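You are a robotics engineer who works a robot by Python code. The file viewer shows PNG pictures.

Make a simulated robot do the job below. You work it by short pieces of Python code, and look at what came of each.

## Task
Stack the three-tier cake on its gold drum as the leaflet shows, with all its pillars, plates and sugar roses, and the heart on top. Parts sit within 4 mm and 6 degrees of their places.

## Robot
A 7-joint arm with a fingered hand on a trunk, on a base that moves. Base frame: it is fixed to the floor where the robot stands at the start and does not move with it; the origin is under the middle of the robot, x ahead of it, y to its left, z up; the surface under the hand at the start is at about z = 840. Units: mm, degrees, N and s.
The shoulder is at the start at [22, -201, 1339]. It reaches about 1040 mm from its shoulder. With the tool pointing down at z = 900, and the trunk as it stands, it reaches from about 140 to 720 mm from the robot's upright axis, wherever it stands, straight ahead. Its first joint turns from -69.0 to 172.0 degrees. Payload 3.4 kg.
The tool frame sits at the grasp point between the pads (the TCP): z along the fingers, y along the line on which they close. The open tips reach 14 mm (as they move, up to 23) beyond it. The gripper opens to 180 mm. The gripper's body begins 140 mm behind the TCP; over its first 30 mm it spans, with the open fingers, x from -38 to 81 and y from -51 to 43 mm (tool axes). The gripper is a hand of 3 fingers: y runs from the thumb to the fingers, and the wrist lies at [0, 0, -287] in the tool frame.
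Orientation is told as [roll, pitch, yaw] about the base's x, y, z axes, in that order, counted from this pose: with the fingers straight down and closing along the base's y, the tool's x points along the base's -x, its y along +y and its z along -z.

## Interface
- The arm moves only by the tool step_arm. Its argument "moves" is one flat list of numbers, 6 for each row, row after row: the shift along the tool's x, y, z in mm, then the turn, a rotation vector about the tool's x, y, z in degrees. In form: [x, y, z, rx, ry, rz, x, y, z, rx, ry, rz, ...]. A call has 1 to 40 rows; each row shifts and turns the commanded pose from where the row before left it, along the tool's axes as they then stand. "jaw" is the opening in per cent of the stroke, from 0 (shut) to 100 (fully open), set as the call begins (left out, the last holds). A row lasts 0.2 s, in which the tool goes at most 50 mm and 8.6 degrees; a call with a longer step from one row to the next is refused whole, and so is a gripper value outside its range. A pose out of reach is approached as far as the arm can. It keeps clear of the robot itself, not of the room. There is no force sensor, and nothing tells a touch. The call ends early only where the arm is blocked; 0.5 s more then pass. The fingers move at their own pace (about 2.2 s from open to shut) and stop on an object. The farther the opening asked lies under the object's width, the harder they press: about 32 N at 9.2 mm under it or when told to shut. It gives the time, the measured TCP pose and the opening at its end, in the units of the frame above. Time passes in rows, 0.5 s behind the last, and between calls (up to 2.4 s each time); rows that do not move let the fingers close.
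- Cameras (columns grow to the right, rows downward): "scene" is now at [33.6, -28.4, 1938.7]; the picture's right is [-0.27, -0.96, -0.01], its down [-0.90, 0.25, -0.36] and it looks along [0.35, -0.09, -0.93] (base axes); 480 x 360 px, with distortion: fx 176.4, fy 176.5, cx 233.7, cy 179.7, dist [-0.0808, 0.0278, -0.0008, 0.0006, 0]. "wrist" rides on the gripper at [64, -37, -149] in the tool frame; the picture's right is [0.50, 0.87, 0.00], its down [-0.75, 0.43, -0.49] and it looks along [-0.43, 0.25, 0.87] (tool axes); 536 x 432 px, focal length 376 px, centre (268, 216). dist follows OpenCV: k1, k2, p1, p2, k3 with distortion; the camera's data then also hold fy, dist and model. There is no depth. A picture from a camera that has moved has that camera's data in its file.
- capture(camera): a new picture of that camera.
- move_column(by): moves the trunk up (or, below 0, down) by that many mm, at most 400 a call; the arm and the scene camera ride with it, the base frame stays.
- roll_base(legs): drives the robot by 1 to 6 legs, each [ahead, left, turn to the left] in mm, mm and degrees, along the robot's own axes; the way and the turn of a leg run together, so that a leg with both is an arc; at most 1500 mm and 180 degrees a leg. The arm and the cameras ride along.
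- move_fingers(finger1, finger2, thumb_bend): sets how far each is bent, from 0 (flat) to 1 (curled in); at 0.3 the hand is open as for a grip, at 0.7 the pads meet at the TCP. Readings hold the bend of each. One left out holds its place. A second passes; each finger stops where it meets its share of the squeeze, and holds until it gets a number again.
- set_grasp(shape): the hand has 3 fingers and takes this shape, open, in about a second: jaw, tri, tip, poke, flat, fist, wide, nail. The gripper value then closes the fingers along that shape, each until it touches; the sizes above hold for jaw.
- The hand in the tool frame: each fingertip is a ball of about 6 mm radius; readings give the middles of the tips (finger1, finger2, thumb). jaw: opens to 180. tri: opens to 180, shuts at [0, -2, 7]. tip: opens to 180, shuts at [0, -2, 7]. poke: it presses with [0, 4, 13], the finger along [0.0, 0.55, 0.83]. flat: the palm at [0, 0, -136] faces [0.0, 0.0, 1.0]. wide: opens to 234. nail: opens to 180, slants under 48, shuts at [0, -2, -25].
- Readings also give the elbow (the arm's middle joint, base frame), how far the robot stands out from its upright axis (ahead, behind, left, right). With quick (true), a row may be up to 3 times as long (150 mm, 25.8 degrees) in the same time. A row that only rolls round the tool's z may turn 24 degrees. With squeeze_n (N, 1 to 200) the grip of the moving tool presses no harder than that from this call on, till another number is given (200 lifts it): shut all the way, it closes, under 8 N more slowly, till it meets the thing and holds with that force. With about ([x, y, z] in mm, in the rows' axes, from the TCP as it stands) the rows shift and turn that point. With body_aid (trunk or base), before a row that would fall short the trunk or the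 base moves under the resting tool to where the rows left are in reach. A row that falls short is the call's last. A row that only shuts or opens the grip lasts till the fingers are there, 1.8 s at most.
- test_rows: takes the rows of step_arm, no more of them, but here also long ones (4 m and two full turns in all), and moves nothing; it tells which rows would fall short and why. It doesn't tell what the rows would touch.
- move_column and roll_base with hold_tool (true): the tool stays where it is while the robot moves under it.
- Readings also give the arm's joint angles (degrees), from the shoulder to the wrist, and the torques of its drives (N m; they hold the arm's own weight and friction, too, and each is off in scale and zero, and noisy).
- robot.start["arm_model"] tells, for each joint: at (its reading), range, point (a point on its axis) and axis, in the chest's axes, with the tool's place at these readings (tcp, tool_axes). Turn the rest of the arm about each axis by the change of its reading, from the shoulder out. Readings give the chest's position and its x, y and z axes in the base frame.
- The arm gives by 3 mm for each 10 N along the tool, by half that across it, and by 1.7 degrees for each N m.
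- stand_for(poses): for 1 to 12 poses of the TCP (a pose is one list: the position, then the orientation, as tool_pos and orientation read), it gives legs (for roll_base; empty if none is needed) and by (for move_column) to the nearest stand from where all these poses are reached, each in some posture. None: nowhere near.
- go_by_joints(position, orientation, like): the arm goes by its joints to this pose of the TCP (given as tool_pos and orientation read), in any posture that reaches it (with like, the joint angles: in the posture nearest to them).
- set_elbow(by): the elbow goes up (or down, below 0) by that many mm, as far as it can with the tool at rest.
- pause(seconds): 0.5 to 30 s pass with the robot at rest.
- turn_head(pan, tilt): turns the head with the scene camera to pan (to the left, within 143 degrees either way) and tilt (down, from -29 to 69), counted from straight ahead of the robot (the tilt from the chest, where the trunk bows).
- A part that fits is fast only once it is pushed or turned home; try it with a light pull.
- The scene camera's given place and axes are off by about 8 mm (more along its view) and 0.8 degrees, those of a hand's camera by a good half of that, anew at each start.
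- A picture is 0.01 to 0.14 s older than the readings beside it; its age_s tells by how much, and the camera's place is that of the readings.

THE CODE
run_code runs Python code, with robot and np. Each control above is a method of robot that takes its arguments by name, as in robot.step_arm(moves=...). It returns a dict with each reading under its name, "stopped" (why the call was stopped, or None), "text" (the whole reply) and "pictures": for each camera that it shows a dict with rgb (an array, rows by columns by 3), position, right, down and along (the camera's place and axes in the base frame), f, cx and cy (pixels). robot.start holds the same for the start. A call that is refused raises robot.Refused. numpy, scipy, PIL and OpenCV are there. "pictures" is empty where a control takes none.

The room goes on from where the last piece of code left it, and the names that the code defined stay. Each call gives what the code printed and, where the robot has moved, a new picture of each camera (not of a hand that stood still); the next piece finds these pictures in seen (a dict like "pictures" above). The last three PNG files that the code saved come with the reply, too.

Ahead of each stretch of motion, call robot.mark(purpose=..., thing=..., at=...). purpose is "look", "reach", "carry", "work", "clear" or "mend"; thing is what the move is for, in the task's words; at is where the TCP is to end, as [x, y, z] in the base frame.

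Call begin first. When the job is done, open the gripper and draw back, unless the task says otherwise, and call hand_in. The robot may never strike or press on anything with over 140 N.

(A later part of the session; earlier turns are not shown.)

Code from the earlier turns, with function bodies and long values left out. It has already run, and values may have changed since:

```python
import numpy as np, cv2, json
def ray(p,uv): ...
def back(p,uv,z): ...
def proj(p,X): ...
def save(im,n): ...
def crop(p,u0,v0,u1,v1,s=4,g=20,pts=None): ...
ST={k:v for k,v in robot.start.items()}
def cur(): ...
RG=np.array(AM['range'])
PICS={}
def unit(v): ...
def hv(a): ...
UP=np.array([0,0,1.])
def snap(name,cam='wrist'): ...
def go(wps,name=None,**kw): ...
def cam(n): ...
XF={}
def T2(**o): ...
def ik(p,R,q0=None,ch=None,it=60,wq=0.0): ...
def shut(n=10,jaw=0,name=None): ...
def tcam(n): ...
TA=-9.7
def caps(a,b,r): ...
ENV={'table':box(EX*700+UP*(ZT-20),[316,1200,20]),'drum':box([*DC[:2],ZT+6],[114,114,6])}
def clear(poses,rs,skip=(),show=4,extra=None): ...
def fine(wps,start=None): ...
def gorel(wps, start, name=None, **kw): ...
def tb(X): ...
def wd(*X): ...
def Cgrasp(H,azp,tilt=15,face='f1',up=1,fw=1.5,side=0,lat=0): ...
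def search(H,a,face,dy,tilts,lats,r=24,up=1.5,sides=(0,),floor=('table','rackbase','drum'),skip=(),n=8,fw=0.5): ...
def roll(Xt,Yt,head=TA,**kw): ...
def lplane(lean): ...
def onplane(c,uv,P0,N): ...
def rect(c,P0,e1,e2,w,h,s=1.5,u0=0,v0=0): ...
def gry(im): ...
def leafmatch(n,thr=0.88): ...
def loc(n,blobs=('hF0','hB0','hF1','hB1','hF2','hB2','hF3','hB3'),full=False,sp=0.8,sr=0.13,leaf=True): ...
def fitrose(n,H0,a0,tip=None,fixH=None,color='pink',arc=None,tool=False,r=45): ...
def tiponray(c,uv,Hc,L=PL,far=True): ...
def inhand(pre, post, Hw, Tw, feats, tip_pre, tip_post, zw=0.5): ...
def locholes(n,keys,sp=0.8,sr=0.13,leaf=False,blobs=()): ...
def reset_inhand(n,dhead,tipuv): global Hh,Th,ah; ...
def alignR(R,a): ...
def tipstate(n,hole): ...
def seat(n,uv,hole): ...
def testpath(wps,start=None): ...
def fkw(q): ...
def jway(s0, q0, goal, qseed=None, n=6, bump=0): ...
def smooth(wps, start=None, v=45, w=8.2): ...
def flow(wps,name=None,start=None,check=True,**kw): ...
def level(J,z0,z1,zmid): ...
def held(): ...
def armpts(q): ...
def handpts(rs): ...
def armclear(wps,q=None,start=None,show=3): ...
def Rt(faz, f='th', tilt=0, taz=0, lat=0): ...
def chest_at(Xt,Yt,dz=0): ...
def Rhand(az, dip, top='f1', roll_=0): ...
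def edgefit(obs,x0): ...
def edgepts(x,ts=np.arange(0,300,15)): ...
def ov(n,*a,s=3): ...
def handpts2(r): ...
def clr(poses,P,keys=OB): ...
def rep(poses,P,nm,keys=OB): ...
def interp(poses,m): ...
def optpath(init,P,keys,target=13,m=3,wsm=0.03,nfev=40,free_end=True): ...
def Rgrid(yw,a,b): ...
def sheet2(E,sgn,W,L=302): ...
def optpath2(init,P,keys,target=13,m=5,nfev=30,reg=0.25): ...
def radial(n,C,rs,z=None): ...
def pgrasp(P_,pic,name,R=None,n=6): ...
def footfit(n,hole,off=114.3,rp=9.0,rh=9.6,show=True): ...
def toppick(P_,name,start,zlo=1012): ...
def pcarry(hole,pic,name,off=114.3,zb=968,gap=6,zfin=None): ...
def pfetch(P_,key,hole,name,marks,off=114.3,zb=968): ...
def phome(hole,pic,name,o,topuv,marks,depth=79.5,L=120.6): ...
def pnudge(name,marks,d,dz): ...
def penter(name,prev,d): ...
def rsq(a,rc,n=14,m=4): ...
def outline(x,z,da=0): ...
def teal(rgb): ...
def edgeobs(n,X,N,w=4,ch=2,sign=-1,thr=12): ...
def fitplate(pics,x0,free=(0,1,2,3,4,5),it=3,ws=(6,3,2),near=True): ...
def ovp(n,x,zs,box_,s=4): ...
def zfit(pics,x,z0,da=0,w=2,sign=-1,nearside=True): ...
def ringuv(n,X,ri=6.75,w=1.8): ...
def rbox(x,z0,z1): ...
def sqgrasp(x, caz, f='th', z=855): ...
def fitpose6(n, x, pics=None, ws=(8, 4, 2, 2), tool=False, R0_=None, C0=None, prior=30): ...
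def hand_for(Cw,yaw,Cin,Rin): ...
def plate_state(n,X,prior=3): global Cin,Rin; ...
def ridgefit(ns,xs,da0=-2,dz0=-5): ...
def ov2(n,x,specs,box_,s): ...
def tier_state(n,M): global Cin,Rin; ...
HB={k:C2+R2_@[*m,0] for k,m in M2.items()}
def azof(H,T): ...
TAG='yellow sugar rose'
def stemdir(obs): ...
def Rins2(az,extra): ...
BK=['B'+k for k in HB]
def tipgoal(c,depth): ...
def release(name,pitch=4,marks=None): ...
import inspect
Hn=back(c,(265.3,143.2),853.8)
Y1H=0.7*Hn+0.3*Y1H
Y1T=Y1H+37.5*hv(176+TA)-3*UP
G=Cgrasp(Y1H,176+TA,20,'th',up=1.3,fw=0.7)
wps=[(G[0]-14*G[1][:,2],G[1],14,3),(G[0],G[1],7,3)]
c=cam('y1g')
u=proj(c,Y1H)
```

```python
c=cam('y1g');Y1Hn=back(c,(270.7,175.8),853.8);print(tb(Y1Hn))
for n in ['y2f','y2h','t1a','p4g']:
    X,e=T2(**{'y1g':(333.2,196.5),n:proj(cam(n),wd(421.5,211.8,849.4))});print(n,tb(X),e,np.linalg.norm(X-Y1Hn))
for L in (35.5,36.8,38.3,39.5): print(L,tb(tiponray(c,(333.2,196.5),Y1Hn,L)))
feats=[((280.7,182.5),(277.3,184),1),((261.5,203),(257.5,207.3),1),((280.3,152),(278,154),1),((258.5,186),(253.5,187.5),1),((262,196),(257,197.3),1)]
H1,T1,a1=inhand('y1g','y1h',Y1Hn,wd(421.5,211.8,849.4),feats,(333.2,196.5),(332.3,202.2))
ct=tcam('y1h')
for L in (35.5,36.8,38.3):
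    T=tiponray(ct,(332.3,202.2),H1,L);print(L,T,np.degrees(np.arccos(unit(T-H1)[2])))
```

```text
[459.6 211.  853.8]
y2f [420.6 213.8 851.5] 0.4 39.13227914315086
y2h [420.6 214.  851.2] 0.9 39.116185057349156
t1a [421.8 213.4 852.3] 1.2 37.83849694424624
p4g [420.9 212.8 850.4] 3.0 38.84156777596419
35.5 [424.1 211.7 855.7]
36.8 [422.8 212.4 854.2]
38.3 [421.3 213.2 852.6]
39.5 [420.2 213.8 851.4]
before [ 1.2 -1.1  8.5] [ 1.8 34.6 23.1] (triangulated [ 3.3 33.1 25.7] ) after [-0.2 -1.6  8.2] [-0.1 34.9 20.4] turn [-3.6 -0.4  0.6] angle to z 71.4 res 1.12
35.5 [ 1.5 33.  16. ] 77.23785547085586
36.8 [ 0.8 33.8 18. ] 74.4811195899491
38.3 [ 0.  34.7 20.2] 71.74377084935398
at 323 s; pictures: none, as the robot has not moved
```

```python
Hh=H1;Th=tiponray(ct,(332.3,202.2),Hh,37.6);ah=unit(Th-Hh);ENV.pop('Y1',None)
hole=HB['L'];print(tb(hole),Hh,Th,np.degrees(np.arccos(ah[2])))
for az in (-60,-45,-30,-12,0,15):
    for ex in (0,4):
        R=Rins2(az,ex);p=hole-11*UP-R@Th;print(az,ex,tb(p));clear([(p,R)],17,show=3);q,e=ik(p,R,[60,50,-90,100,70,-60,-95]);print('    ',q.round(),round(e,1))
```

```text
[ 537.5   79.7 1049.9] [-0.2 -1.6  8.2] [ 0.4 34.3 19.2] 72.97016759614425
-60 0 [ 533.2   86.8 1077.3]
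  clear [(3.9, 'tierM', 'f1mid', 0), (49.5, 'yB', 'f2ball', 0), (72.2, 'plateK', 'f1mid', 0)] of 1
     [  93.   27. -127.  105.   39. -115.  -34.] 0.1
-60 4 [ 534.6   84.4 1077.8]
  clear [(5.4, 'tierM', 'f1pad', 0), (47.6, 'yB', 'f2ball', 0), (73.7, 'plateK', 'f1pad', 0)] of 1
     [  90.   30. -121.  105.   37. -115.  -39.] 0.0
-45 0 [ 531.5   85.4 1077.3]
  clear [(3.9, 'tierM', 'f1mid', 0), (51.1, 'yB', 'thball', 0), (72.2, 'plateK', 'f1mid', 0)] of 1
     [  72.   41. -105.  112.    5. -113.  -59.] 0.0
-45 4 [ 533.5   83.5 1077.8]
  clear [(5.4, 'tierM', 'f1pad', 0), (47.6, 'yB', 'thball', 0), (73.7, 'plateK', 'f1pad', 0)] of 1
     [  74.   42. -104.  113.    9. -111.  -60.] 0.0
-30 0 [ 530.3   83.7 1077.3]
  clear [(3.9, 'tierM', 'f1mid', 0), (49.7, 'yB', 'f1ball', 0), (72.2, 'plateK', 'f1mid', 0)] of 1
     [  67.   52. -103.  119.   -8.  -97.  -67.] 0.0
-30 4 [ 532.6   82.3 1077.8]
  clear [(5.4, 'tierM', 'f1pad', 0), (47.8, 'yB', 'thball', 0), (73.7, 'plateK', 'f1pad', 0)] of 1
     [  69.   53. -101.  120.   -2.  -96.  -68.] 0.0
-12 0 [ 529.4   81.2 1077.3]
  clear [(3.9, 'tierM', 'f1mid', 0), (45.0, 'yB', 'f1ball', 0), (72.2, 'plateK', 'f1mid', 0)] of 1
     [ 60.  66. -96. 122. -19. -71. -72.] 0.1
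-12 4 [ 532.    80.7 1077.8]
  clear [(5.4, 'tierM', 'f1pad', 0), (43.2, 'yB', 'f1ball', 0), (73.7, 'plateK', 'f1pad', 0)] of 1
     [ 62.  66. -95. 124. -12. -70. -76.] 0.0
0 0 [ 529.3   79.5 1077.3]
  clear [(3.9, 'tierM', 'f1mid', 0), (41.9, 'yB', 'f1ball', 0), (72.2, 'plateK', 'f1mid', 0)] of 1
     [ 54.  73. -90. 120. -25. -50. -72.] 0.0
0 4 [ 532.    79.5 1077.8]
  clear [(5.4, 'tierM', 'f1pad', 0), (40.3, 'yB', 'f1ball', 0), (73.7, 'plateK', 'f1pad', 0)] of 1
     [ 57.  73. -90. 122. -16. -50. -78.] 0.0
15 0 [ 529.6   77.4 1077.3]
  clear [(3.9, 'tierM', 'f1mid', 0), (37.0, 'yB', 'f1pad', 0), (72.2, 'plateK', 'f1mid', 0)] of 1
     [ 45.  79. -77. 112. -41. -22. -61.] 0.0
15 4 [ 532.2   78.1 1077.8]
  clear [(5.4, 'tierM', 'f1pad', 0), (35.6, 'yB', 'f1pad', 0), (73.7, 'plateK', 'f1pad', 0)] of 1
     [ 50.  79. -81. 115. -24. -23. -76.] 0.0
at 323 s; pictures: none, as the robot has not moved
```

```python
def raydir(R): return unit(R@(Th-tcam('y1h')['position']))
Rg=Rins2(-30,3);goal=(hole-28*raydir(Rg)-Rg@Th,Rg);print(tb(goal[0]),raydir(Rg))
p,R=cur();q0=np.array(ST['joint angles'])
w1=(p+35*UP+wd(0,12,0),R);q1,_=ik(*w1,q0)
W,qg=jway(w1,q1,goal,[69,53,-101,120,-2,-96,-68],n=6)
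for w in W: print(tb(w[0]),tb(w[1][:,2]).round(2))
pos=[wd(455,235,960),wd(455,225,1020),wd(460,200,1075),wd(470,160,1110),wd(490,120,1112),goal[0]]
wps=[(w1[0],w1[1],20,5)]+[(a,w[1]) for a,w in zip(pos,W)];wps[-1]=(goal[0],goal[1],25,6)
clear(fine(wps)[3:],17,extra=held(),show=6);armclear(wps);testpath(wps)
```

```text
[ 510.8   84.7 1106.9] [ 0.7 -0.2 -0.6]
  goal q [  70.   54. -101.  126.   -2. -100.  -70.] err 0.0
[479.8 155.1 892.4] [-0.2 -0.2 -1. ]
[501.5 103.6 907.6] [ 0.  -0.4 -0.9]
[520.9  72.6 939.5] [ 0.2 -0.5 -0.8]
[532.   61.9 985.1] [ 0.5 -0.6 -0.7]
[ 529.8   67.8 1041.6] [ 0.7 -0.5 -0.5]
[ 510.8   84.7 1106.9] [ 0.8 -0.5 -0.3]
  clear [(15.6, 'tierM', 'held', 45), (28.3, 'table', 'held', 0), (30.9, 'tier3', 'thmid', 0), (42.3, 'plateK', 'cam', 0), (53.7, 'tier1', 'f1mid', 0), (58.2, 'rL', 'cam', 0)] of 46
  arm [(64.9, 'tierM', 3, 0), (92.9, 'yB', 3, 0), (107.6, 'plateK', 5, 0)] q [  92.   52. -126.  128.    6.  -98.  -55.] ikerr 0.0
['every row is in reach', 'fingertips at the last pose, as now bent (base frame): [[512.0, -15.0, 1095.0], [530.0, 7.0, 1096.0], [528.0, -10.0, 1119.0]]']
at 323 s; pictures: scene, wrist
```

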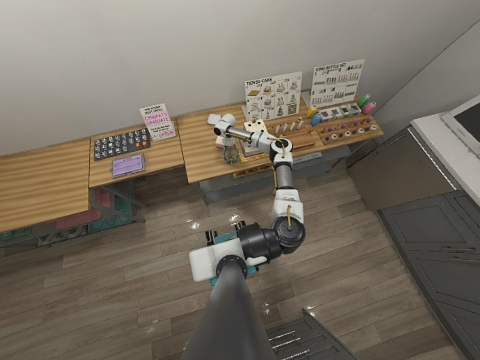

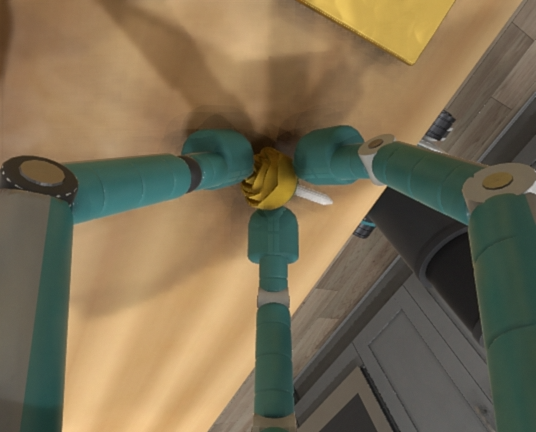

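```python
pos=[wd(460,225,955),wd(463,208,1015),wd(468,183,1068),wd(478,148,1102),wd(494,114,1112),goal[0]]
wps=[(w1[0],w1[1],16,5)]+[(a,w[1],40,7) for a,w in zip(pos,W)];wps[-1]=(goal[0],goal[1],25,6)
o=clear(fine(wps)[3:],17,extra=held(),show=6)
if o[0][0]>12 and o[2][0]>20:
    robot.mark(purpose='carry',thing=TAG,at=(hole-10*UP-Rg@Th).round(1).tolist())
    flow(wps,'y1i');locholes('y1i',BK,leaf=True);c=tipstate('y1i',hole)
    save(crop(PICS['y1i'],220,120,400,260,6,g=10,pts=[proj(c,hole),proj(tcam('y1i'),Th)]),'a.png');print(proj(c,hole),proj(tcam('y1i'),Th))
```

```text
clear [(15.6, 'tierM', 'held', 44), (28.3, 'table', 'held', 0), (30.9, 'tier3', 'thmid', 0), (42.3, 'plateK', 'cam', 0), (53.7, 'tier1', 'f1mid', 0), (58.2, 'rL', 'cam', 0)] of 45
t 327.3 pos [517.2, -3.3, 1107.7] ori [-70.0, -0.5, 50.0] open 22.3 stop None 
  q [92.2, 49.9, -126.0, 127.7, 6.8, -100.0, -55.5] bend [0.66, 0.66, 0.65]
  rows 18 err [-0.6 -0.8  0.8] [-0.3  0.2  0. ] elbow [155.2, -126.4, 1330.4]
y1i 17 marks ['BL', 'BR', 'BF', 'BFR', 'BBR'] rms 0.20 [0.12, 0.26, -0.0, 1.43, 0.16, 0.69]
tip rel hole: along view -20.63 across -0.59 up 19.64 axis [-0.049, 0.03, -0.998]
[334.2 204.2] [332.3 202.2]
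at 327 s; pictures: scene, wrist, a.png
```

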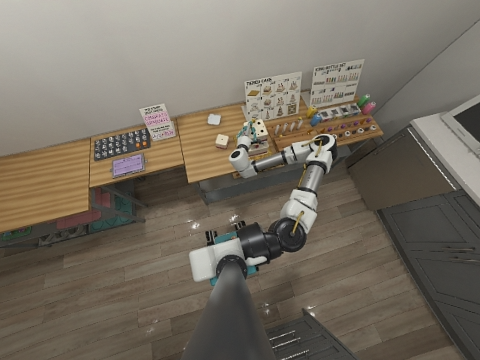

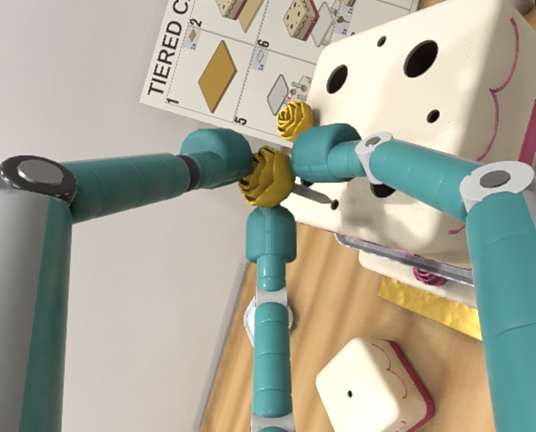

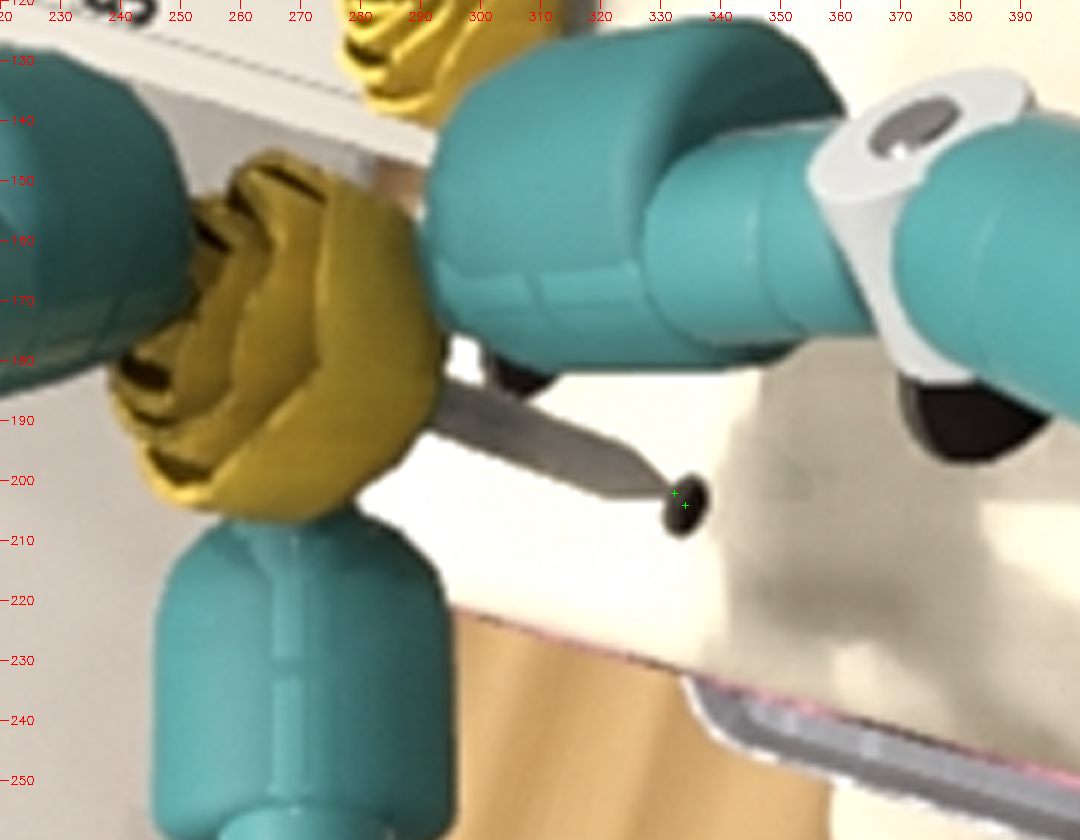

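```python
def rein(n,dhead,tipuv,L=37.6):
    global Hh,Th,ah
    ct=tcam(n);Hh=ct['position']+ray(ct,proj(ct,Hh)+dhead)[0]*np.linalg.norm(Hh-ct['position']);Th=tiponray(ct,tipuv,Hh,L);ah=unit(Th-Hh);print('head',Hh,'tip',Th,'angle %.1f'%np.degrees(np.arccos(ah[2])))
rein('y1i',np.array([-3.5,-2.3]),(330.8,200.8))
def onray(pic,s,name,v=8):
    c=cam(pic);R=c['tR'];g=hole+s*raydir(R)-R@Th
    gorel([(g,R,v,3)],pic,name);locholes(name,[k for k in BK if np.linalg.norm(XF[k]-hole)>3],leaf=True);c=tipstate(name,hole);u=proj(c,hole);print(u,proj(tcam(name),Th))
    save(np.hstack([crop(PICS[name],int(u[0])-45,int(u[1])-35,int(u[0])+35,int(u[1])+35,9,g=10,pts=pp) for pp in(None,[u,proj(tcam(name),Th)])]),'a.png')
onray('y1i',-5,'y1j')
```

```text
head [-0.2 -3.4  8.6] tip [ 0.9 32.9 18.3] angle 75.0
t 328.9 pos [536.0, -6.2, 1087.9] ori [-70.1, -0.5, 50.0] open 21.9 stop None 
  q [90.4, 48.3, -126.0, 123.0, 6.0, -97.3, -54.7] bend [0.66, 0.66, 0.65]
  err [ 0.4  0.6 -2.4] [-0.2 -0.3  0. ]
y1j 13 marks ['BR', 'BF', 'BFR', 'BBR'] rms 0.20 [0.05, 0.21, 0.0, 1.3, -0.36, 1.59]
tip rel hole: along view -2.15 across 0.58 up 2.41 axis [-0.083, 0.039, -0.996]
[332.1 200. ] [330.8 200.8]
at 329 s; pictures: scene, wrist, a.png
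```

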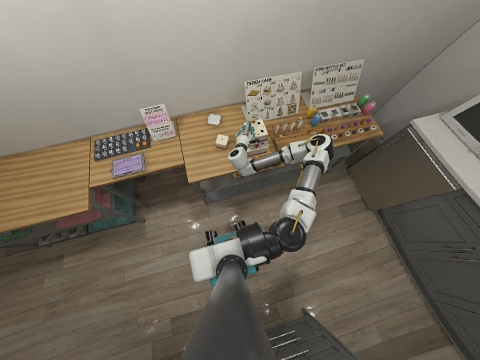

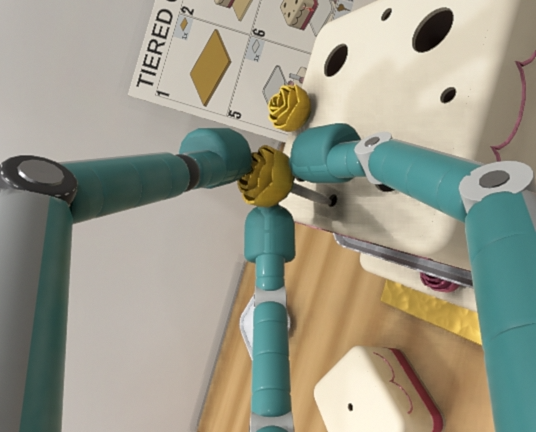

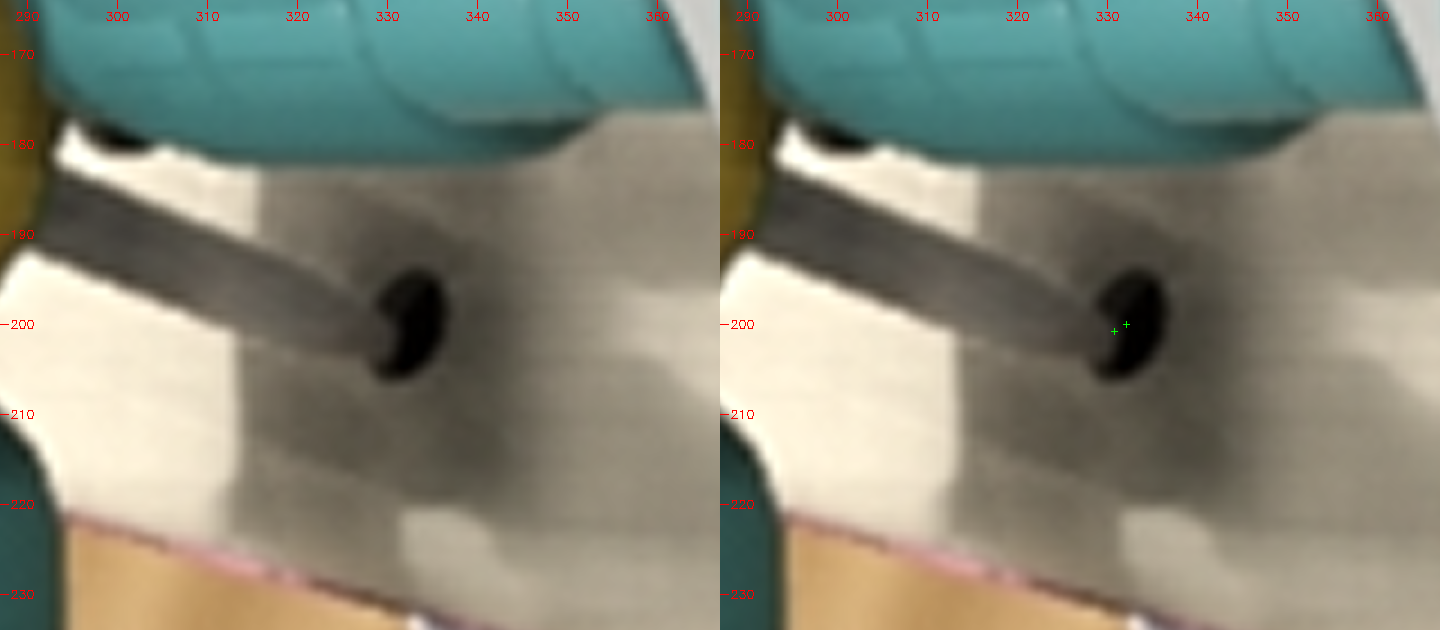

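```python
c=cam('y1j');R=c['tR'];g1=hole+1.2*raydir(R)-R@Th;g2=g1-3.5*UP
gorel([(g1,R,2.5,3),(g2,R,2,3)],'y1j','y1k');locholes('y1k',[k for k in BK if k!='BL'],leaf=True);c=tipstate('y1k',hole);u=proj(c,hole);print(u,proj(tcam('y1k'),Th))
save(np.hstack([crop(PICS[n],235,140,355,230,6,g=10,pts=pp) for n,pp in(('y1j',None),('y1k',[proj(tcam('y1k'),Th)]))]),'a.png')
```

```text
t 330.3 pos [538.9, -6.9, 1081.8] ori [-70.1, -0.5, 50.0] open 22.0 stop None 
  q [88.7, 48.4, -124.9, 122.0, 5.0, -96.9, -55.1] bend [0.66, 0.66, 0.65]
  err [-1.2  1.1 -1. ] [-0.1 -0.2 -0. ]
y1k 12 marks ['BF', 'BFR', 'BBR'] rms 0.20 [0.07, 0.25, 0.01, 0.08, -1.21, 1.15]
tip rel hole: along view -0.13 across -0.44 up -4.14 axis [-0.083, 0.039, -0.996]
[324.  199.4] [330.8 200.8]
at 330 s; pictures: scene, wrist, a.png
```

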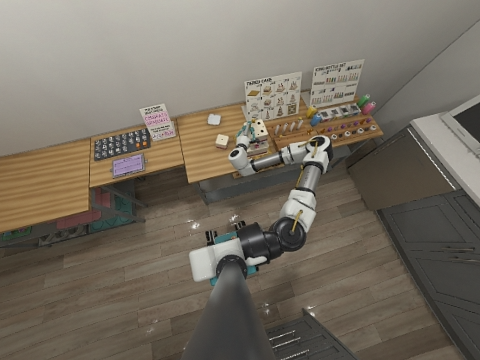

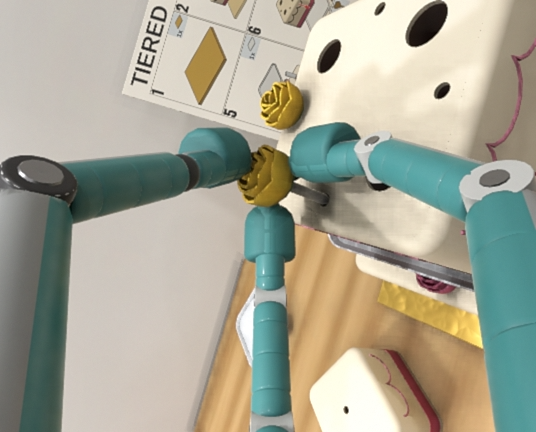

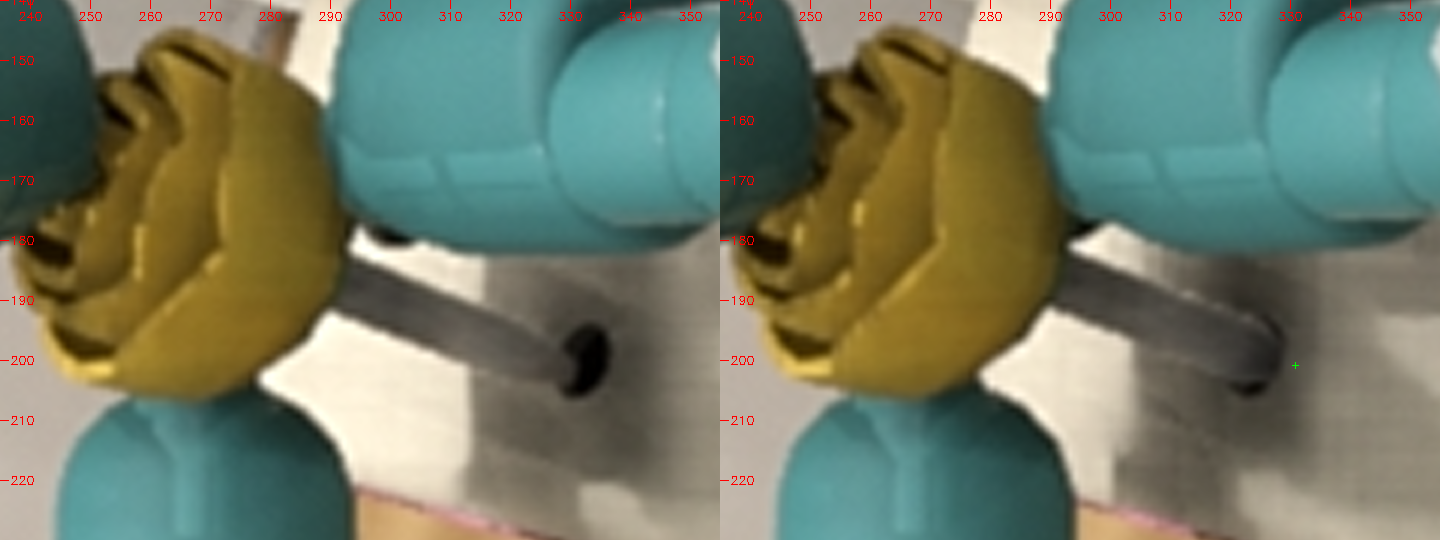

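```python
c=cam('y1k');R=c['tR'];a=R@ah
Hw=hole+(37.6-11)*UP-0.4*26*a*[1,1,0]   # head nearly over the hole
g=Hw-R@Hh;print(g-c['tp']);clear([(g,R)],17)
gorel([(g,R,2.5,3)],'y1k','y1l');locholes('y1l',[k for k in BK if k!='BL'],leaf=True);c=tipstate('y1l',hole)
save(crop(PICS['y1l'],235,140,355,230,6,g=10,pts=[proj(c,hole)]),'b.png')
```

```text
[-2.   1.4 -6.7]
  clear [(3.8, 'tierM', 'f1pad', 0), (49.8, 'yB', 'thball', 0), (72.1, 'plateK', 'f1pad', 0), (79.1, 'pFL', 'f1pad', 0)] of 1
t 331.3 pos [535.8, -5.4, 1074.5] ori [-70.1, -0.4, 50.0] open 22.0 stop None 
  q [87.9, 48.0, -125.1, 121.8, 4.5, -97.2, -54.5] bend [0.66, 0.66, 0.65]
  err [-1.2  1.3 -1.7] [-0.1 -0.2 -0. ]
y1l 12 marks ['BF', 'BFR', 'BBR'] rms 0.25 [0.08, 0.23, 0.01, 1.43, -0.59, 2.48]
tip rel hole: along view -2.42 across 1.06 up -10.10 axis [-0.084, 0.038, -0.996]
at 331 s; pictures: scene, wrist, b.png
```

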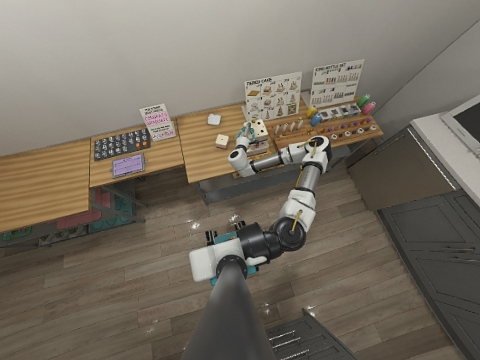

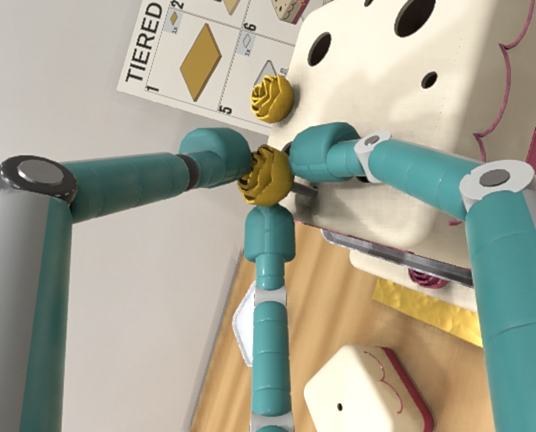

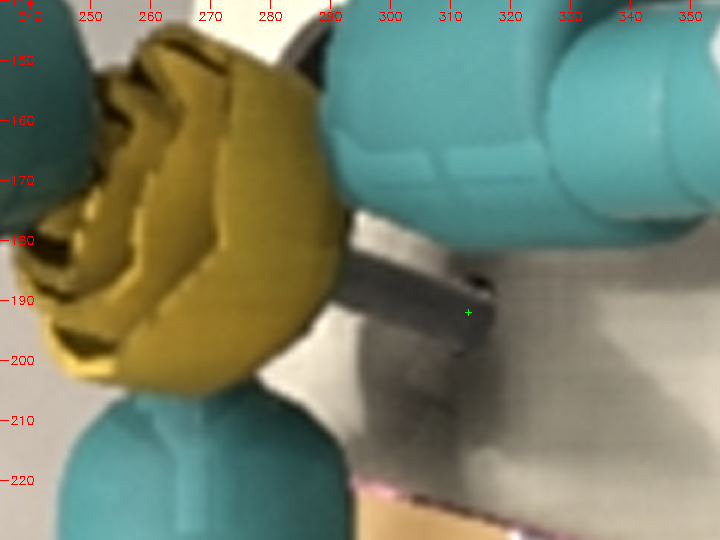

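```python
release('y1m',4,[k for k in BK if k!='BL'])
```

```text
t 333.0 pos [525.5, 4.0, 1084.9] ori [-66.1, -0.9, 50.0] open 38.1 stop None 
  q [89.5, 49.5, -122.7, 125.6, 9.6, -97.2, -56.4] bend [0.62, 0.62, 0.62]
  err [ 1.2 -0.2  1.4] [ 0.4 -0.3  0. ]
y1m 11 marks ['BF', 'BFR', 'BBR'] rms 0.20 [0.07, 0.31, -0.01, 1.17, -1.53, 1.2]
at 333 s; pictures: scene, wrist, a.png
```

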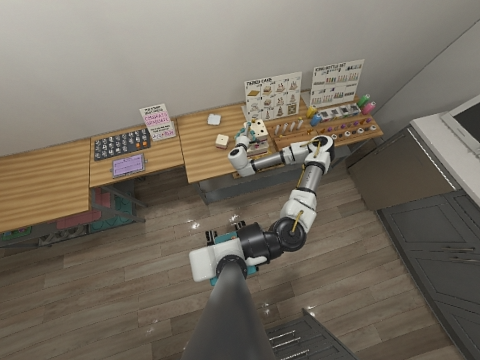

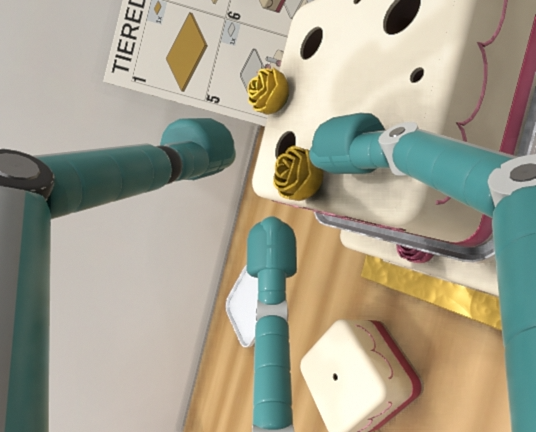

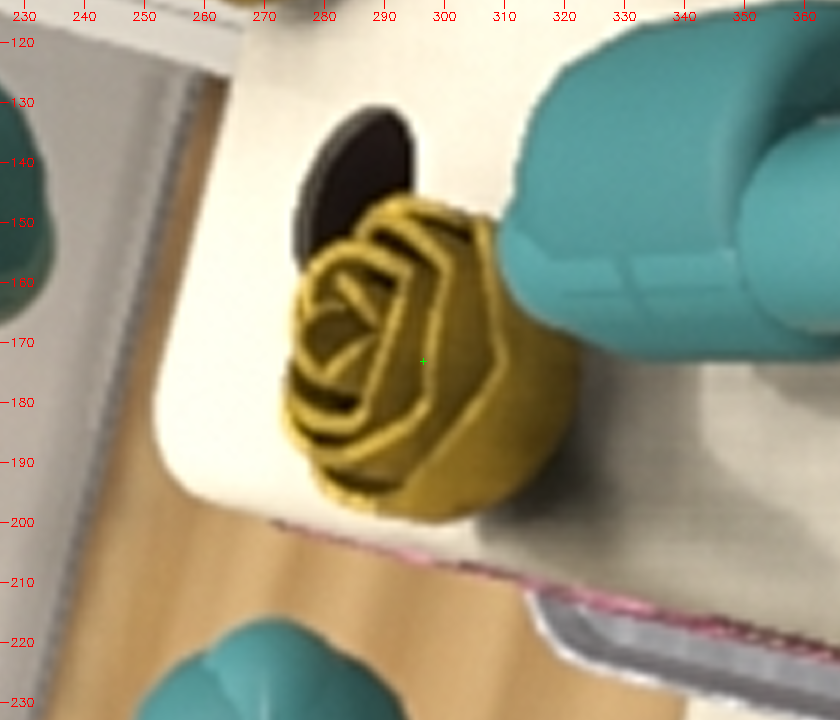

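```python
seat('y1m',np.array([298,173.]),hole)
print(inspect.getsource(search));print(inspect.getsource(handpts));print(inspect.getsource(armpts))
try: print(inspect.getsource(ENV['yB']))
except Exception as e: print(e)
for k in ['block','rackbase','S0','Y4','Y4p','Y3','Y3p','yellow','blue','leaf','heart','drum']:
    f=ENV[k];print(k,f.__qualname__,[np.round(x.cell_contents,1) if not callable(x.cell_contents) else 'fn' for x in (f.__closure__ or [])])
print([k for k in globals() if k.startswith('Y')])
```

```text
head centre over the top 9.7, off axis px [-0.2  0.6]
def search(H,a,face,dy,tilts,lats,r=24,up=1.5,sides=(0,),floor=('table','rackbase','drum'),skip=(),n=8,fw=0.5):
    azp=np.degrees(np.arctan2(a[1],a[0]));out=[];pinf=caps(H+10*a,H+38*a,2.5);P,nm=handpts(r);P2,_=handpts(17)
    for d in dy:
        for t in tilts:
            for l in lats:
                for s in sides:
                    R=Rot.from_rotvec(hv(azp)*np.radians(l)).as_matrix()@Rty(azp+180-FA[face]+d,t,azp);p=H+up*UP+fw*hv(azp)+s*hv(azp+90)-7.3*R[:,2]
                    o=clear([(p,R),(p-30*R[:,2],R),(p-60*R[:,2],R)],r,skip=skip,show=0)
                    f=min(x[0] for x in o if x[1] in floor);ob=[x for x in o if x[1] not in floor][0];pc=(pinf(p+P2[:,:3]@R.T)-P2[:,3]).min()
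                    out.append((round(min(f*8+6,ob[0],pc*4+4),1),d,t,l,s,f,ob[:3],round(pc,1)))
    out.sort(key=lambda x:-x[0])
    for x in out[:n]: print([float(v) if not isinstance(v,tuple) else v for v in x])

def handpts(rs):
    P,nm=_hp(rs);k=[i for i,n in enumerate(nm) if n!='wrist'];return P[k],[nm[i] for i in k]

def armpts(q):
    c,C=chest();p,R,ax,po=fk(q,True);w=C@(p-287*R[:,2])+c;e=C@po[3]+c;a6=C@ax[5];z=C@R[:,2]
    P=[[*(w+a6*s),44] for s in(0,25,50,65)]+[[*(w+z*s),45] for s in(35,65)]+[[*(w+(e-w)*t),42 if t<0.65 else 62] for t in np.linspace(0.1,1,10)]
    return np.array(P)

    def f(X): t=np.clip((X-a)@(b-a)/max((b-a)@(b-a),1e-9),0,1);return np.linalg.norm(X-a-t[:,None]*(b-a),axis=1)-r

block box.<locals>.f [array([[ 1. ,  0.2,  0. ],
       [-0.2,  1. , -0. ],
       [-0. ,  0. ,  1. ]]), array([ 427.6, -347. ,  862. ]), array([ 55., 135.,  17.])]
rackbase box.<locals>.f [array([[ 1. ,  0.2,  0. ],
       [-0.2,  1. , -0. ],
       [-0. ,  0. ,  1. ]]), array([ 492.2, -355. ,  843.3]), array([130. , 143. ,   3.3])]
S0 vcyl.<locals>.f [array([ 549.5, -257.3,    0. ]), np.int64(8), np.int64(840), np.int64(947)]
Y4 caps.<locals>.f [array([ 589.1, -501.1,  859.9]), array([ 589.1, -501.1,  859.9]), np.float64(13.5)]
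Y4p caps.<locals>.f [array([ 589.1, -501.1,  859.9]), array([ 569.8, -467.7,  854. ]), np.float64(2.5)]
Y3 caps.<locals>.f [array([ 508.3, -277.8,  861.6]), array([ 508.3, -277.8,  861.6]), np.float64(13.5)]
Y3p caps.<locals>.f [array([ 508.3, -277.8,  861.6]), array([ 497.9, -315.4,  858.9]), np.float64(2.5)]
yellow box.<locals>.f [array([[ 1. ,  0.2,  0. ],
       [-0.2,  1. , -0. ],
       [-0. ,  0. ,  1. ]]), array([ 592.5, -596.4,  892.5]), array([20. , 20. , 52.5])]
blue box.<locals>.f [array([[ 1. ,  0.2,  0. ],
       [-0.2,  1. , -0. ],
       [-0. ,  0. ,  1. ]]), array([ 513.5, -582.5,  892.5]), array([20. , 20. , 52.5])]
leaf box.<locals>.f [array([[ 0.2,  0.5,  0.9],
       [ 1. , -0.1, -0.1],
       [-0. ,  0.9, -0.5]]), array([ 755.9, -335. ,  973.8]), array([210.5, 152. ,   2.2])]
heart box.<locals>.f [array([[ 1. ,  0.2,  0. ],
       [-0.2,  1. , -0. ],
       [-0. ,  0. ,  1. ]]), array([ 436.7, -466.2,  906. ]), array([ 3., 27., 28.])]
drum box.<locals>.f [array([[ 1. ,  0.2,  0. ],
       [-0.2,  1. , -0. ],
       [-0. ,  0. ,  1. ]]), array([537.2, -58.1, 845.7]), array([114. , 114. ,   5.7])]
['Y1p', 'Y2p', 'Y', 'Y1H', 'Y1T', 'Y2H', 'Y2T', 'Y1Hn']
at 333 s; pictures: none, as the robot has not moved
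```

```python
ENV['yL']=caps(HB['L']+10.5*UP,HB['L']+10.5*UP,13.5)
Y4H=wd(664.4,-393.9,860);Y4T=wd(636.8,-367,859);az4=azof(Y4H,Y4T)
def bestq(p,R,ch,seeds=None):
    out=[]
    for sd in seeds or [[a,b,-80,100,c,d,k] for a,b,c,d in((65,55,65,-85),(60,60,0,-60),(40,80,-60,60),(70,30,90,-90)) for k in(-130,-50,50,130)]:
        q,e=ik(p,R,sd,ch,it=120)
        if e<1: out.append((np.minimum(q-RG[:,0],RG[:,1]-q).min().round(),q.round()))
    out.sort(key=lambda x:-x[0]);return out
for st in [(70,-60),(90,-100)]:
    ch=chest_at(*st);print('stand',st)
    for face in ('th','f1'):
        G=Cgrasp(Y4H,az4,20,face,up=1.3,fw=0.7)
        if st[0]==70: clear([G,(G[0]-40*G[1][:,2],G[1])],22,skip=('Y4','Y4p'))
        o=bestq(*G,ch);print(face,'pick',o[:1],[x[1][6] for x in o])
        for az in (60,75,90,105):
            R=Rhand(az,20,face);p=HB['F']+27*UP;o=bestq(p,R,ch);print('   F',az,o[:1],[x[1][6] for x in o][:8])
```

```text
stand (70, -60)
  clear [(2.1, 'rackbase', 'thball', 0), (7.8, 'table', 'thball', 0), (15.1, 'yellow', 'thprox', 0), (27.3, 'blue', 'f1prox', 0)] of 2
th pick [(np.float64(37.0), array([  82.,   42., -105.,   62.,  113.,  -78., -121.]))] [np.float64(-121.0), np.float64(-118.0), np.float64(39.0), np.float64(-118.0), np.float64(39.0), np.float64(-118.0), np.float64(39.0), np.float64(-118.0), np.float64(-118.0), np.float64(-118.0), np.float64(39.0), np.float64(-117.0), np.float64(-118.0)]
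   F 60 [(np.float64(11.0), array([  91.,   49., -135.,  133.,  -46.,  -33.,  -63.]))] [np.float64(-63.0), np.float64(-75.0), np.float64(23.0), np.float64(-96.0), np.float64(38.0), np.float64(-100.0), np.float64(-104.0), np.float64(-124.0)]
   F 75 [(np.float64(23.0), array([ 64.,  57., -95., 121., -67.,   8., -52.]))] [np.float64(-52.0), np.float64(-41.0), np.float64(-40.0), np.float64(-54.0), np.float64(-114.0), np.float64(-136.0), np.float64(-154.0), np.float64(-164.0)]
   F 90 [(np.float64(34.0), array([ 40.,  49., -61., 110., -63.,  41., -66.]))] [np.float64(-66.0), np.float64(-74.0), np.float64(-70.0), np.float64(-126.0), np.float64(143.0), np.float64(143.0), np.float64(48.0), np.float64(144.0)]
   F 105 [(np.float64(46.0), array([ 45.,  42., -61.,  98., -56.,  59., -78.]))] [np.float64(-78.0), np.float64(-84.0), np.float64(-81.0), np.float64(124.0), np.float64(122.0), np.float64(123.0), np.float64(122.0), np.float64(120.0)]
  clear [(2.1, 'rackbase', 'f1ball', 0), (7.8, 'table', 'f1ball', 0), (13.4, 'leaf', 'cam', 0), (15.1, 'yellow', 'f1prox', 0)] of 2
f1 pick [(np.float64(27.0), array([ 69.,  40., -82.,  37., -82.,  88., -81.]))] [np.float64(-81.0), np.float64(122.0), np.float64(122.0), np.float64(122.0), np.float64(-81.0), np.float64(-81.0), np.float64(122.0), np.float64(122.0), np.float64(115.0), np.float64(105.0)]
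   F 60 [(np.float64(10.0), array([  45.,   55.,  -65.,  134., -142.,   30.,  -94.]))] [np.float64(-94.0), np.float64(-74.0), np.float64(142.0), np.float64(116.0), np.float64(119.0), np.float64(112.0), np.float64(100.0), np.float64(-171.0)]
   F 75 [(np.float64(21.0), array([  95.,   51., -119.,  123., -126.,   -3.,  -96.]))] [np.float64(-96.0), np.float64(-160.0), np.float64(105.0), np.float64(-162.0), np.float64(84.0), np.float64(167.0), np.float64(7.0), np.float64(75.0)]
   F 90 [(np.float64(14.0), array([ 66.,  56., -85., 130., 110., -23.,  17.]))] [np.float64(17.0), np.float64(89.0), np.float64(13.0), np.float64(22.0), np.float64(23.0), np.float64(23.0), np.float64(25.0), np.float64(21.0)]
   F 105 [(np.float64(28.0), array([ 60.,  48., -70., 116., 127., -48.,  -2.]))] [np.float64(-2.0), np.float64(-7.0), np.float64(3.0), np.float64(3.0), np.float64(2.0), np.float64(-1.0), np.float64(1.0), np.float64(4.0)]
stand (90, -100)
th pick [(np.float64(40.0), array([  83.,   44., -106.,   73.,  111.,  -75., -112.]))] [np.float64(-112.0), np.float64(-110.0), np.float64(-110.0), np.float64(48.0), np.float64(48.0), np.float64(-109.0), np.float64(-109.0), np.float64(-109.0), np.float64(-109.0), np.float64(48.0), np.float64(48.0), np.float64(-109.0), np.float64(-110.0)]
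   F 60 [(np.float64(8.0), array([  79.,   45., -126.,  136.,  -34.,  -40.,  -79.]))] [np.float64(-79.0), np.float64(-62.0), np.float64(28.0), np.float64(-100.0), np.float64(-99.0), np.float64(-100.0), np.float64(48.0), np.float64(-121.0)]
   F 75 [(np.float64(21.0), array([  54.,   51.,  -78.,  123., -104.,   18.,  -15.]))] [np.float64(-15.0), np.float64(-10.0), np.float64(-34.0), np.float64(-77.0), np.float64(-112.0), np.float64(-127.0), np.float64(-148.0), np.float64(-155.0)]
   F 90 [(np.float64(32.0), array([ 39.,  44., -60., 112., -74.,  40., -57.]))] [np.float64(-57.0), np.float64(-58.0), np.float64(-66.0), np.float64(-62.0), np.float64(-123.0), np.float64(147.0), np.float64(156.0), np.float64(155.0)]
   F 105 [(np.float64(43.0), array([ 49.,  41., -69., 101., -55.,  51., -76.]))] [np.float64(-76.0), np.float64(-73.0), np.float64(-79.0), np.float64(127.0), np.float64(132.0), np.float64(129.0), np.float64(129.0), np.float64(129.0)]
f1 pick [(np.float64(29.0), array([ 68.,  43., -82.,  49., -82.,  86., -72.]))] [np.float64(-72.0), np.float64(130.0), np.float64(131.0), np.float64(-72.0), np.float64(131.0), np.float64(-72.0), np.float64(131.0), np.float64(131.0), np.float64(123.0), np.float64(112.0)]
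   F 60 [(np.float64(7.0), array([  45.,   47.,  -66.,  137., -151.,   38.,  -87.]))] [np.float64(-87.0), np.float64(144.0), np.float64(120.0), np.float64(123.0), np.float64(-68.0), np.float64(115.0), np.float64(102.0), np.float64(100.0)]
   F 75 [(np.float64(21.0), array([  59.,   51.,  -84.,  123., -105.,   15., -131.]))] [np.float64(-131.0), np.float64(-137.0), np.float64(-122.0), np.float64(102.0), np.float64(93.0), np.float64(84.0), np.float64(76.0), np.float64(2.0)]
   F 90 [(np.float64(14.0), array([  86.,   49., -121.,  130.,   35.,    5.,   88.]))] [np.float64(88.0), np.float64(36.0), np.float64(35.0), np.float64(36.0), np.float64(38.0), np.float64(32.0), np.float64(36.0), np.float64(36.0)]
   F 105 [(np.float64(25.0), array([ 68.,  46., -82., 119., 128., -38.,  -1.]))] [np.float64(-1.0), np.float64(5.0), np.float64(5.0), np.float64(8.0), np.float64(8.0), np.float64(9.0), np.float64(9.0), np.float64(9.0)]
at 333 s; pictures: none, as the robot has not moved
```

```python
TAG='yellow sugar rose'
G=Cgrasp(Y4H,az4,20,'f1',up=1.3,fw=0.7);ST_=(80,-80)
x,y,h=ST['robot x, y, heading'];dv=wd(*ST_,0)-[x,y,0];print(tb(dv))
pre=wd(690,-410,1135);p,R=cur();q0=np.array(ST['joint angles'])
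w1=(p-14*unit(R[:,2]*[1,1,0])+30*UP,R);q1,_=ik(*w1,q0)
W,qg=jway(w1,q1,(pre-dv,G[1]),[70,45,-85,60,98,-88,110],n=8)
for w in W: print(tb(w[0]),tb(w[1][:,2]).round(2))
wps=[(w1[0],w1[1],25,5)]+[(w1[0]+(pre-dv-w1[0])*t+25*np.sin(np.pi*t)*UP,w[1]) for t,w in zip(np.arange(1,9)/8,W)]
clear(fine(wps)[2:],25,show=5);armclear(wps);testpath(wps)
# the drive
clear([(pre-dv*(1-t),G[1]) for t in np.linspace(0,1,30)],25,show=4)
ch=chest_at(*ST_);q,e=ik(pre,G[1],qg,ch);print(q.round(),e);q,e=ik(*G,q,ch);print(q.round(),e)
clear(fine([(G[0]-45*G[1][:,2],G[1]),G],(pre,G[1])),23,skip=('Y4','Y4p'),show=5)
```

```text
[ 199.2 -455.1    0. ]
  goal q [  92.   45.  -79.   68.  106. -109.  132.] err 0.0
[ 526.1   48.1 1109.6] [ 0.7 -0.6 -0.5]
[ 534.5    5.2 1105.1] [ 0.5 -0.7 -0.6]
[ 532.6  -25.2 1100. ] [ 0.3 -0.7 -0.7]
[ 524.   -40.1 1095. ] [ 0.1 -0.6 -0.8]
[ 512.6  -38.4 1092.4] [ 0.  -0.5 -0.9]
[ 501.8  -21.1 1095.6] [-0.1 -0.3 -1. ]
[ 494.2    8.4 1108.7] [-0.2 -0.  -1. ]
[ 490.8   45.1 1135. ] [-0.2  0.2 -0.9]
  clear [(26.8, 'yL', 'f1ball', 0), (27.9, 'tierM', 'f1pad', 0), (73.9, 'yB', 'f1pad', 88), (96.2, 'plateK', 'f1pad', 0), (102.8, 'pFL', 'f1pad', 0)] of 90
  arm [(182.6, 'tierM', 5, 0), (208.8, 'yL', 5, 0), (224.3, 'plateK', 5, 0)] q [  86.   44.  -67.   68.   99. -114.  133.] ikerr 0.1
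['every row is in reach', 'fingertips at the last pose, as now bent (base frame): [[504.0, -56.0, 1119.0], [466.0, -41.0, 1132.0], [500.0, -14.0, 1132.0]]']
  clear [(63.7, 'tierM', 'f1ball', 0), (63.8, 'yL', 'f1ball', 0), (71.9, 'yB', 'f1pad', 1), (126.4, 'wall', 'cam', 29)] of 30
[  92.   45.  -79.   68.  106. -109.  132.] 0.004310014797913421
[ 67.  44. -77.  69.  94. -88. 127.] 0.0026510284392828325
  clear [(2.1, 'rackbase', 'f1ball', 34), (7.4, 'table', 'f1ball', 34), (13.4, 'leaf', 'cam', 34), (15.1, 'yellow', 'f1prox', 34), (26.5, 'blue', 'f2prox', 33)] of 35
at 333 s; pictures: scene, wrist
```

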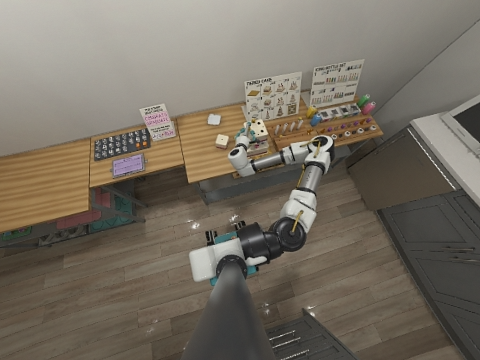

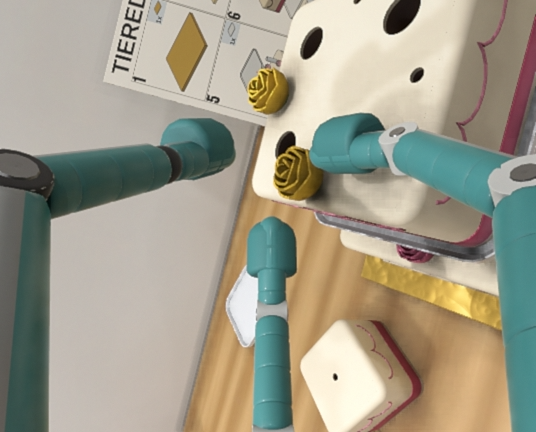

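```python
Rpre=Cgrasp(Y4H,az4,5,'f1')[1];pre=wd(690,-400,1125)
W,qg=jway(w1,q1,(pre-dv,Rpre),[70,45,-85,60,98,-88,110],n=8)
wps=[(w1[0],w1[1],25,5)]+[(w1[0]+(pre-dv-w1[0])*t+25*np.sin(np.pi*t)*UP,w[1]) for t,w in zip(np.arange(1,9)/8,W)]
o=clear(fine(wps)[2:],25,show=3);o2=clear([(pre-dv*(1-t),Rpre) for t in np.linspace(0,1,30)],25,show=2)
if o[0][0]>20 and o2[0][0]>30:
    robot.mark(purpose='reach',thing=TAG,at=G[0].round(1).tolist())
    r=flow(wps,jaw=13.5)
    if r and not r['stopped']:
        roll(*ST_);snap('y4a');c=cam('y4a')
        save(crop(PICS['y4a'],0,0,536,432,2,g=40,pts=[proj(c,Y4H),proj(c,Y4T)]),'a.png')
```

```text
goal q [  92.   51.  -81.   89.   96. -101.  143.] err 0.0
  clear [(26.8, 'yL', 'f1ball', 0), (27.9, 'tierM', 'f1pad', 0), (72.6, 'yB', 'f1pad', 90)] of 91
  clear [(49.9, 'yL', 'thball', 1), (59.6, 'tierM', 'f1ball', 0)] of 30
t 340.3 pos [493.1, -28.1, 1124.6] ori [-2.4, -4.5, 156.0] open 30.6 stop None 
  q [98.6, 50.9, -89.8, 89.3, 99.9, -97.5, 144.1] bend [0.63, 0.63, 0.63]
  rows 33 err [ 0.   0.3 -0.4] [-0.   0.2 -0.1] elbow [148.5, -130.3, 1376.1]
leg [198.8, -455.2, -0.1]
t 343.8 pos [617.9, -506.3, 1124.9] ori [-2.4, -4.7, 156.0] open 30.6 stop None 
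  q [98.6, 50.8, -89.7, 89.2, 100.1, -97.6, 143.9] bend [0.63, 0.63, 0.63]
  base [ 87.  -73.5   0. ] -9.7 [75.5, -92.4, 1336.2]
at 344 s; pictures: scene, wrist, a.png
```

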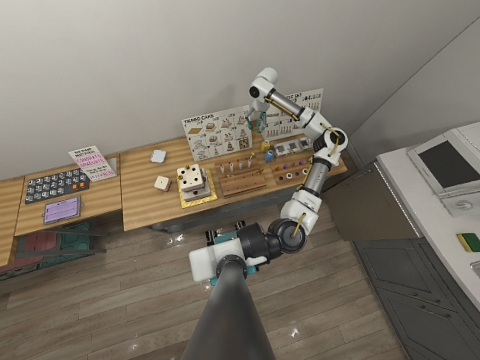

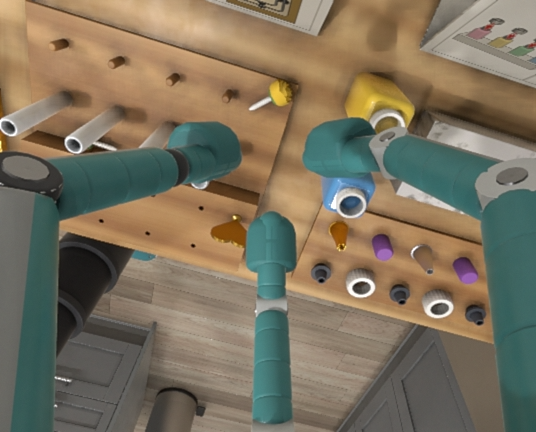

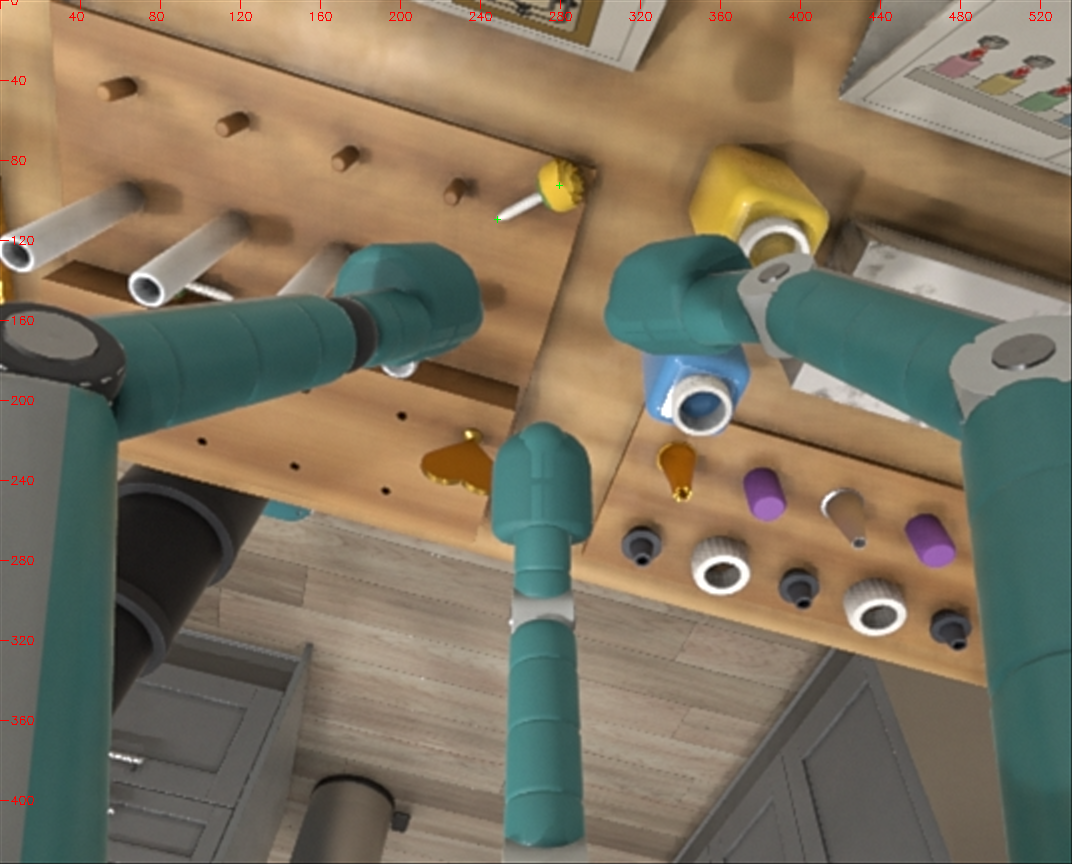

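```python
wps=[(G[0]-130*G[1][:,2],G[1],45,6),(G[0]-42*G[1][:,2],G[1],30,6)]
o=clear(fine(wps),23,show=4);armclear(wps)
if o[0][0]>15:
    flow(wps,'y4b');loc('y4b');c=cam('y4b');u=proj(c,Y4H);print(u,proj(c,Y4T))
    save(crop(PICS['y4b'],200,90,340,210,7,g=10,pts=[u,proj(c,Y4T)]),'a.png')
```

```text
clear [(16.3, 'yellow', 'f1pad', 22), (25.0, 'leaf', 'cam', 28), (28.0, 'Y4', 'f1ball', 28), (31.5, 'blue', 'f2mid', 28)] of 29
  arm [(92.1, 'leaf2', 3, 11), (93.2, 'leaf', 5, 11), (118.6, 'wall', 3, 6)] q [ 79.  46. -92.  69. 105. -86. 125.] ikerr 0.0
t 345.8 pos [597.2, -514.3, 907.7] ori [-10.3, -17.1, 157.4] open 30.6 stop None 
  q [78.9, 46.0, -91.6, 70.2, 104.3, -85.7, 126.7] bend [0.63, 0.63, 0.63]
  rows 7 err [-0.8 -1.   0.1] [-0.1 -0.1 -0.2] elbow [299.7, -584.9, 1274.8]
y4b 3 marks ['hB2', 'hF3', 'hB3'] rms 0.14 [0.04, 0.05, -0.05, 0.18, 0.65, 0.49]
[272.2 144.8] [219.2 166.2]
at 346 s; pictures: scene, wrist, a.png
```

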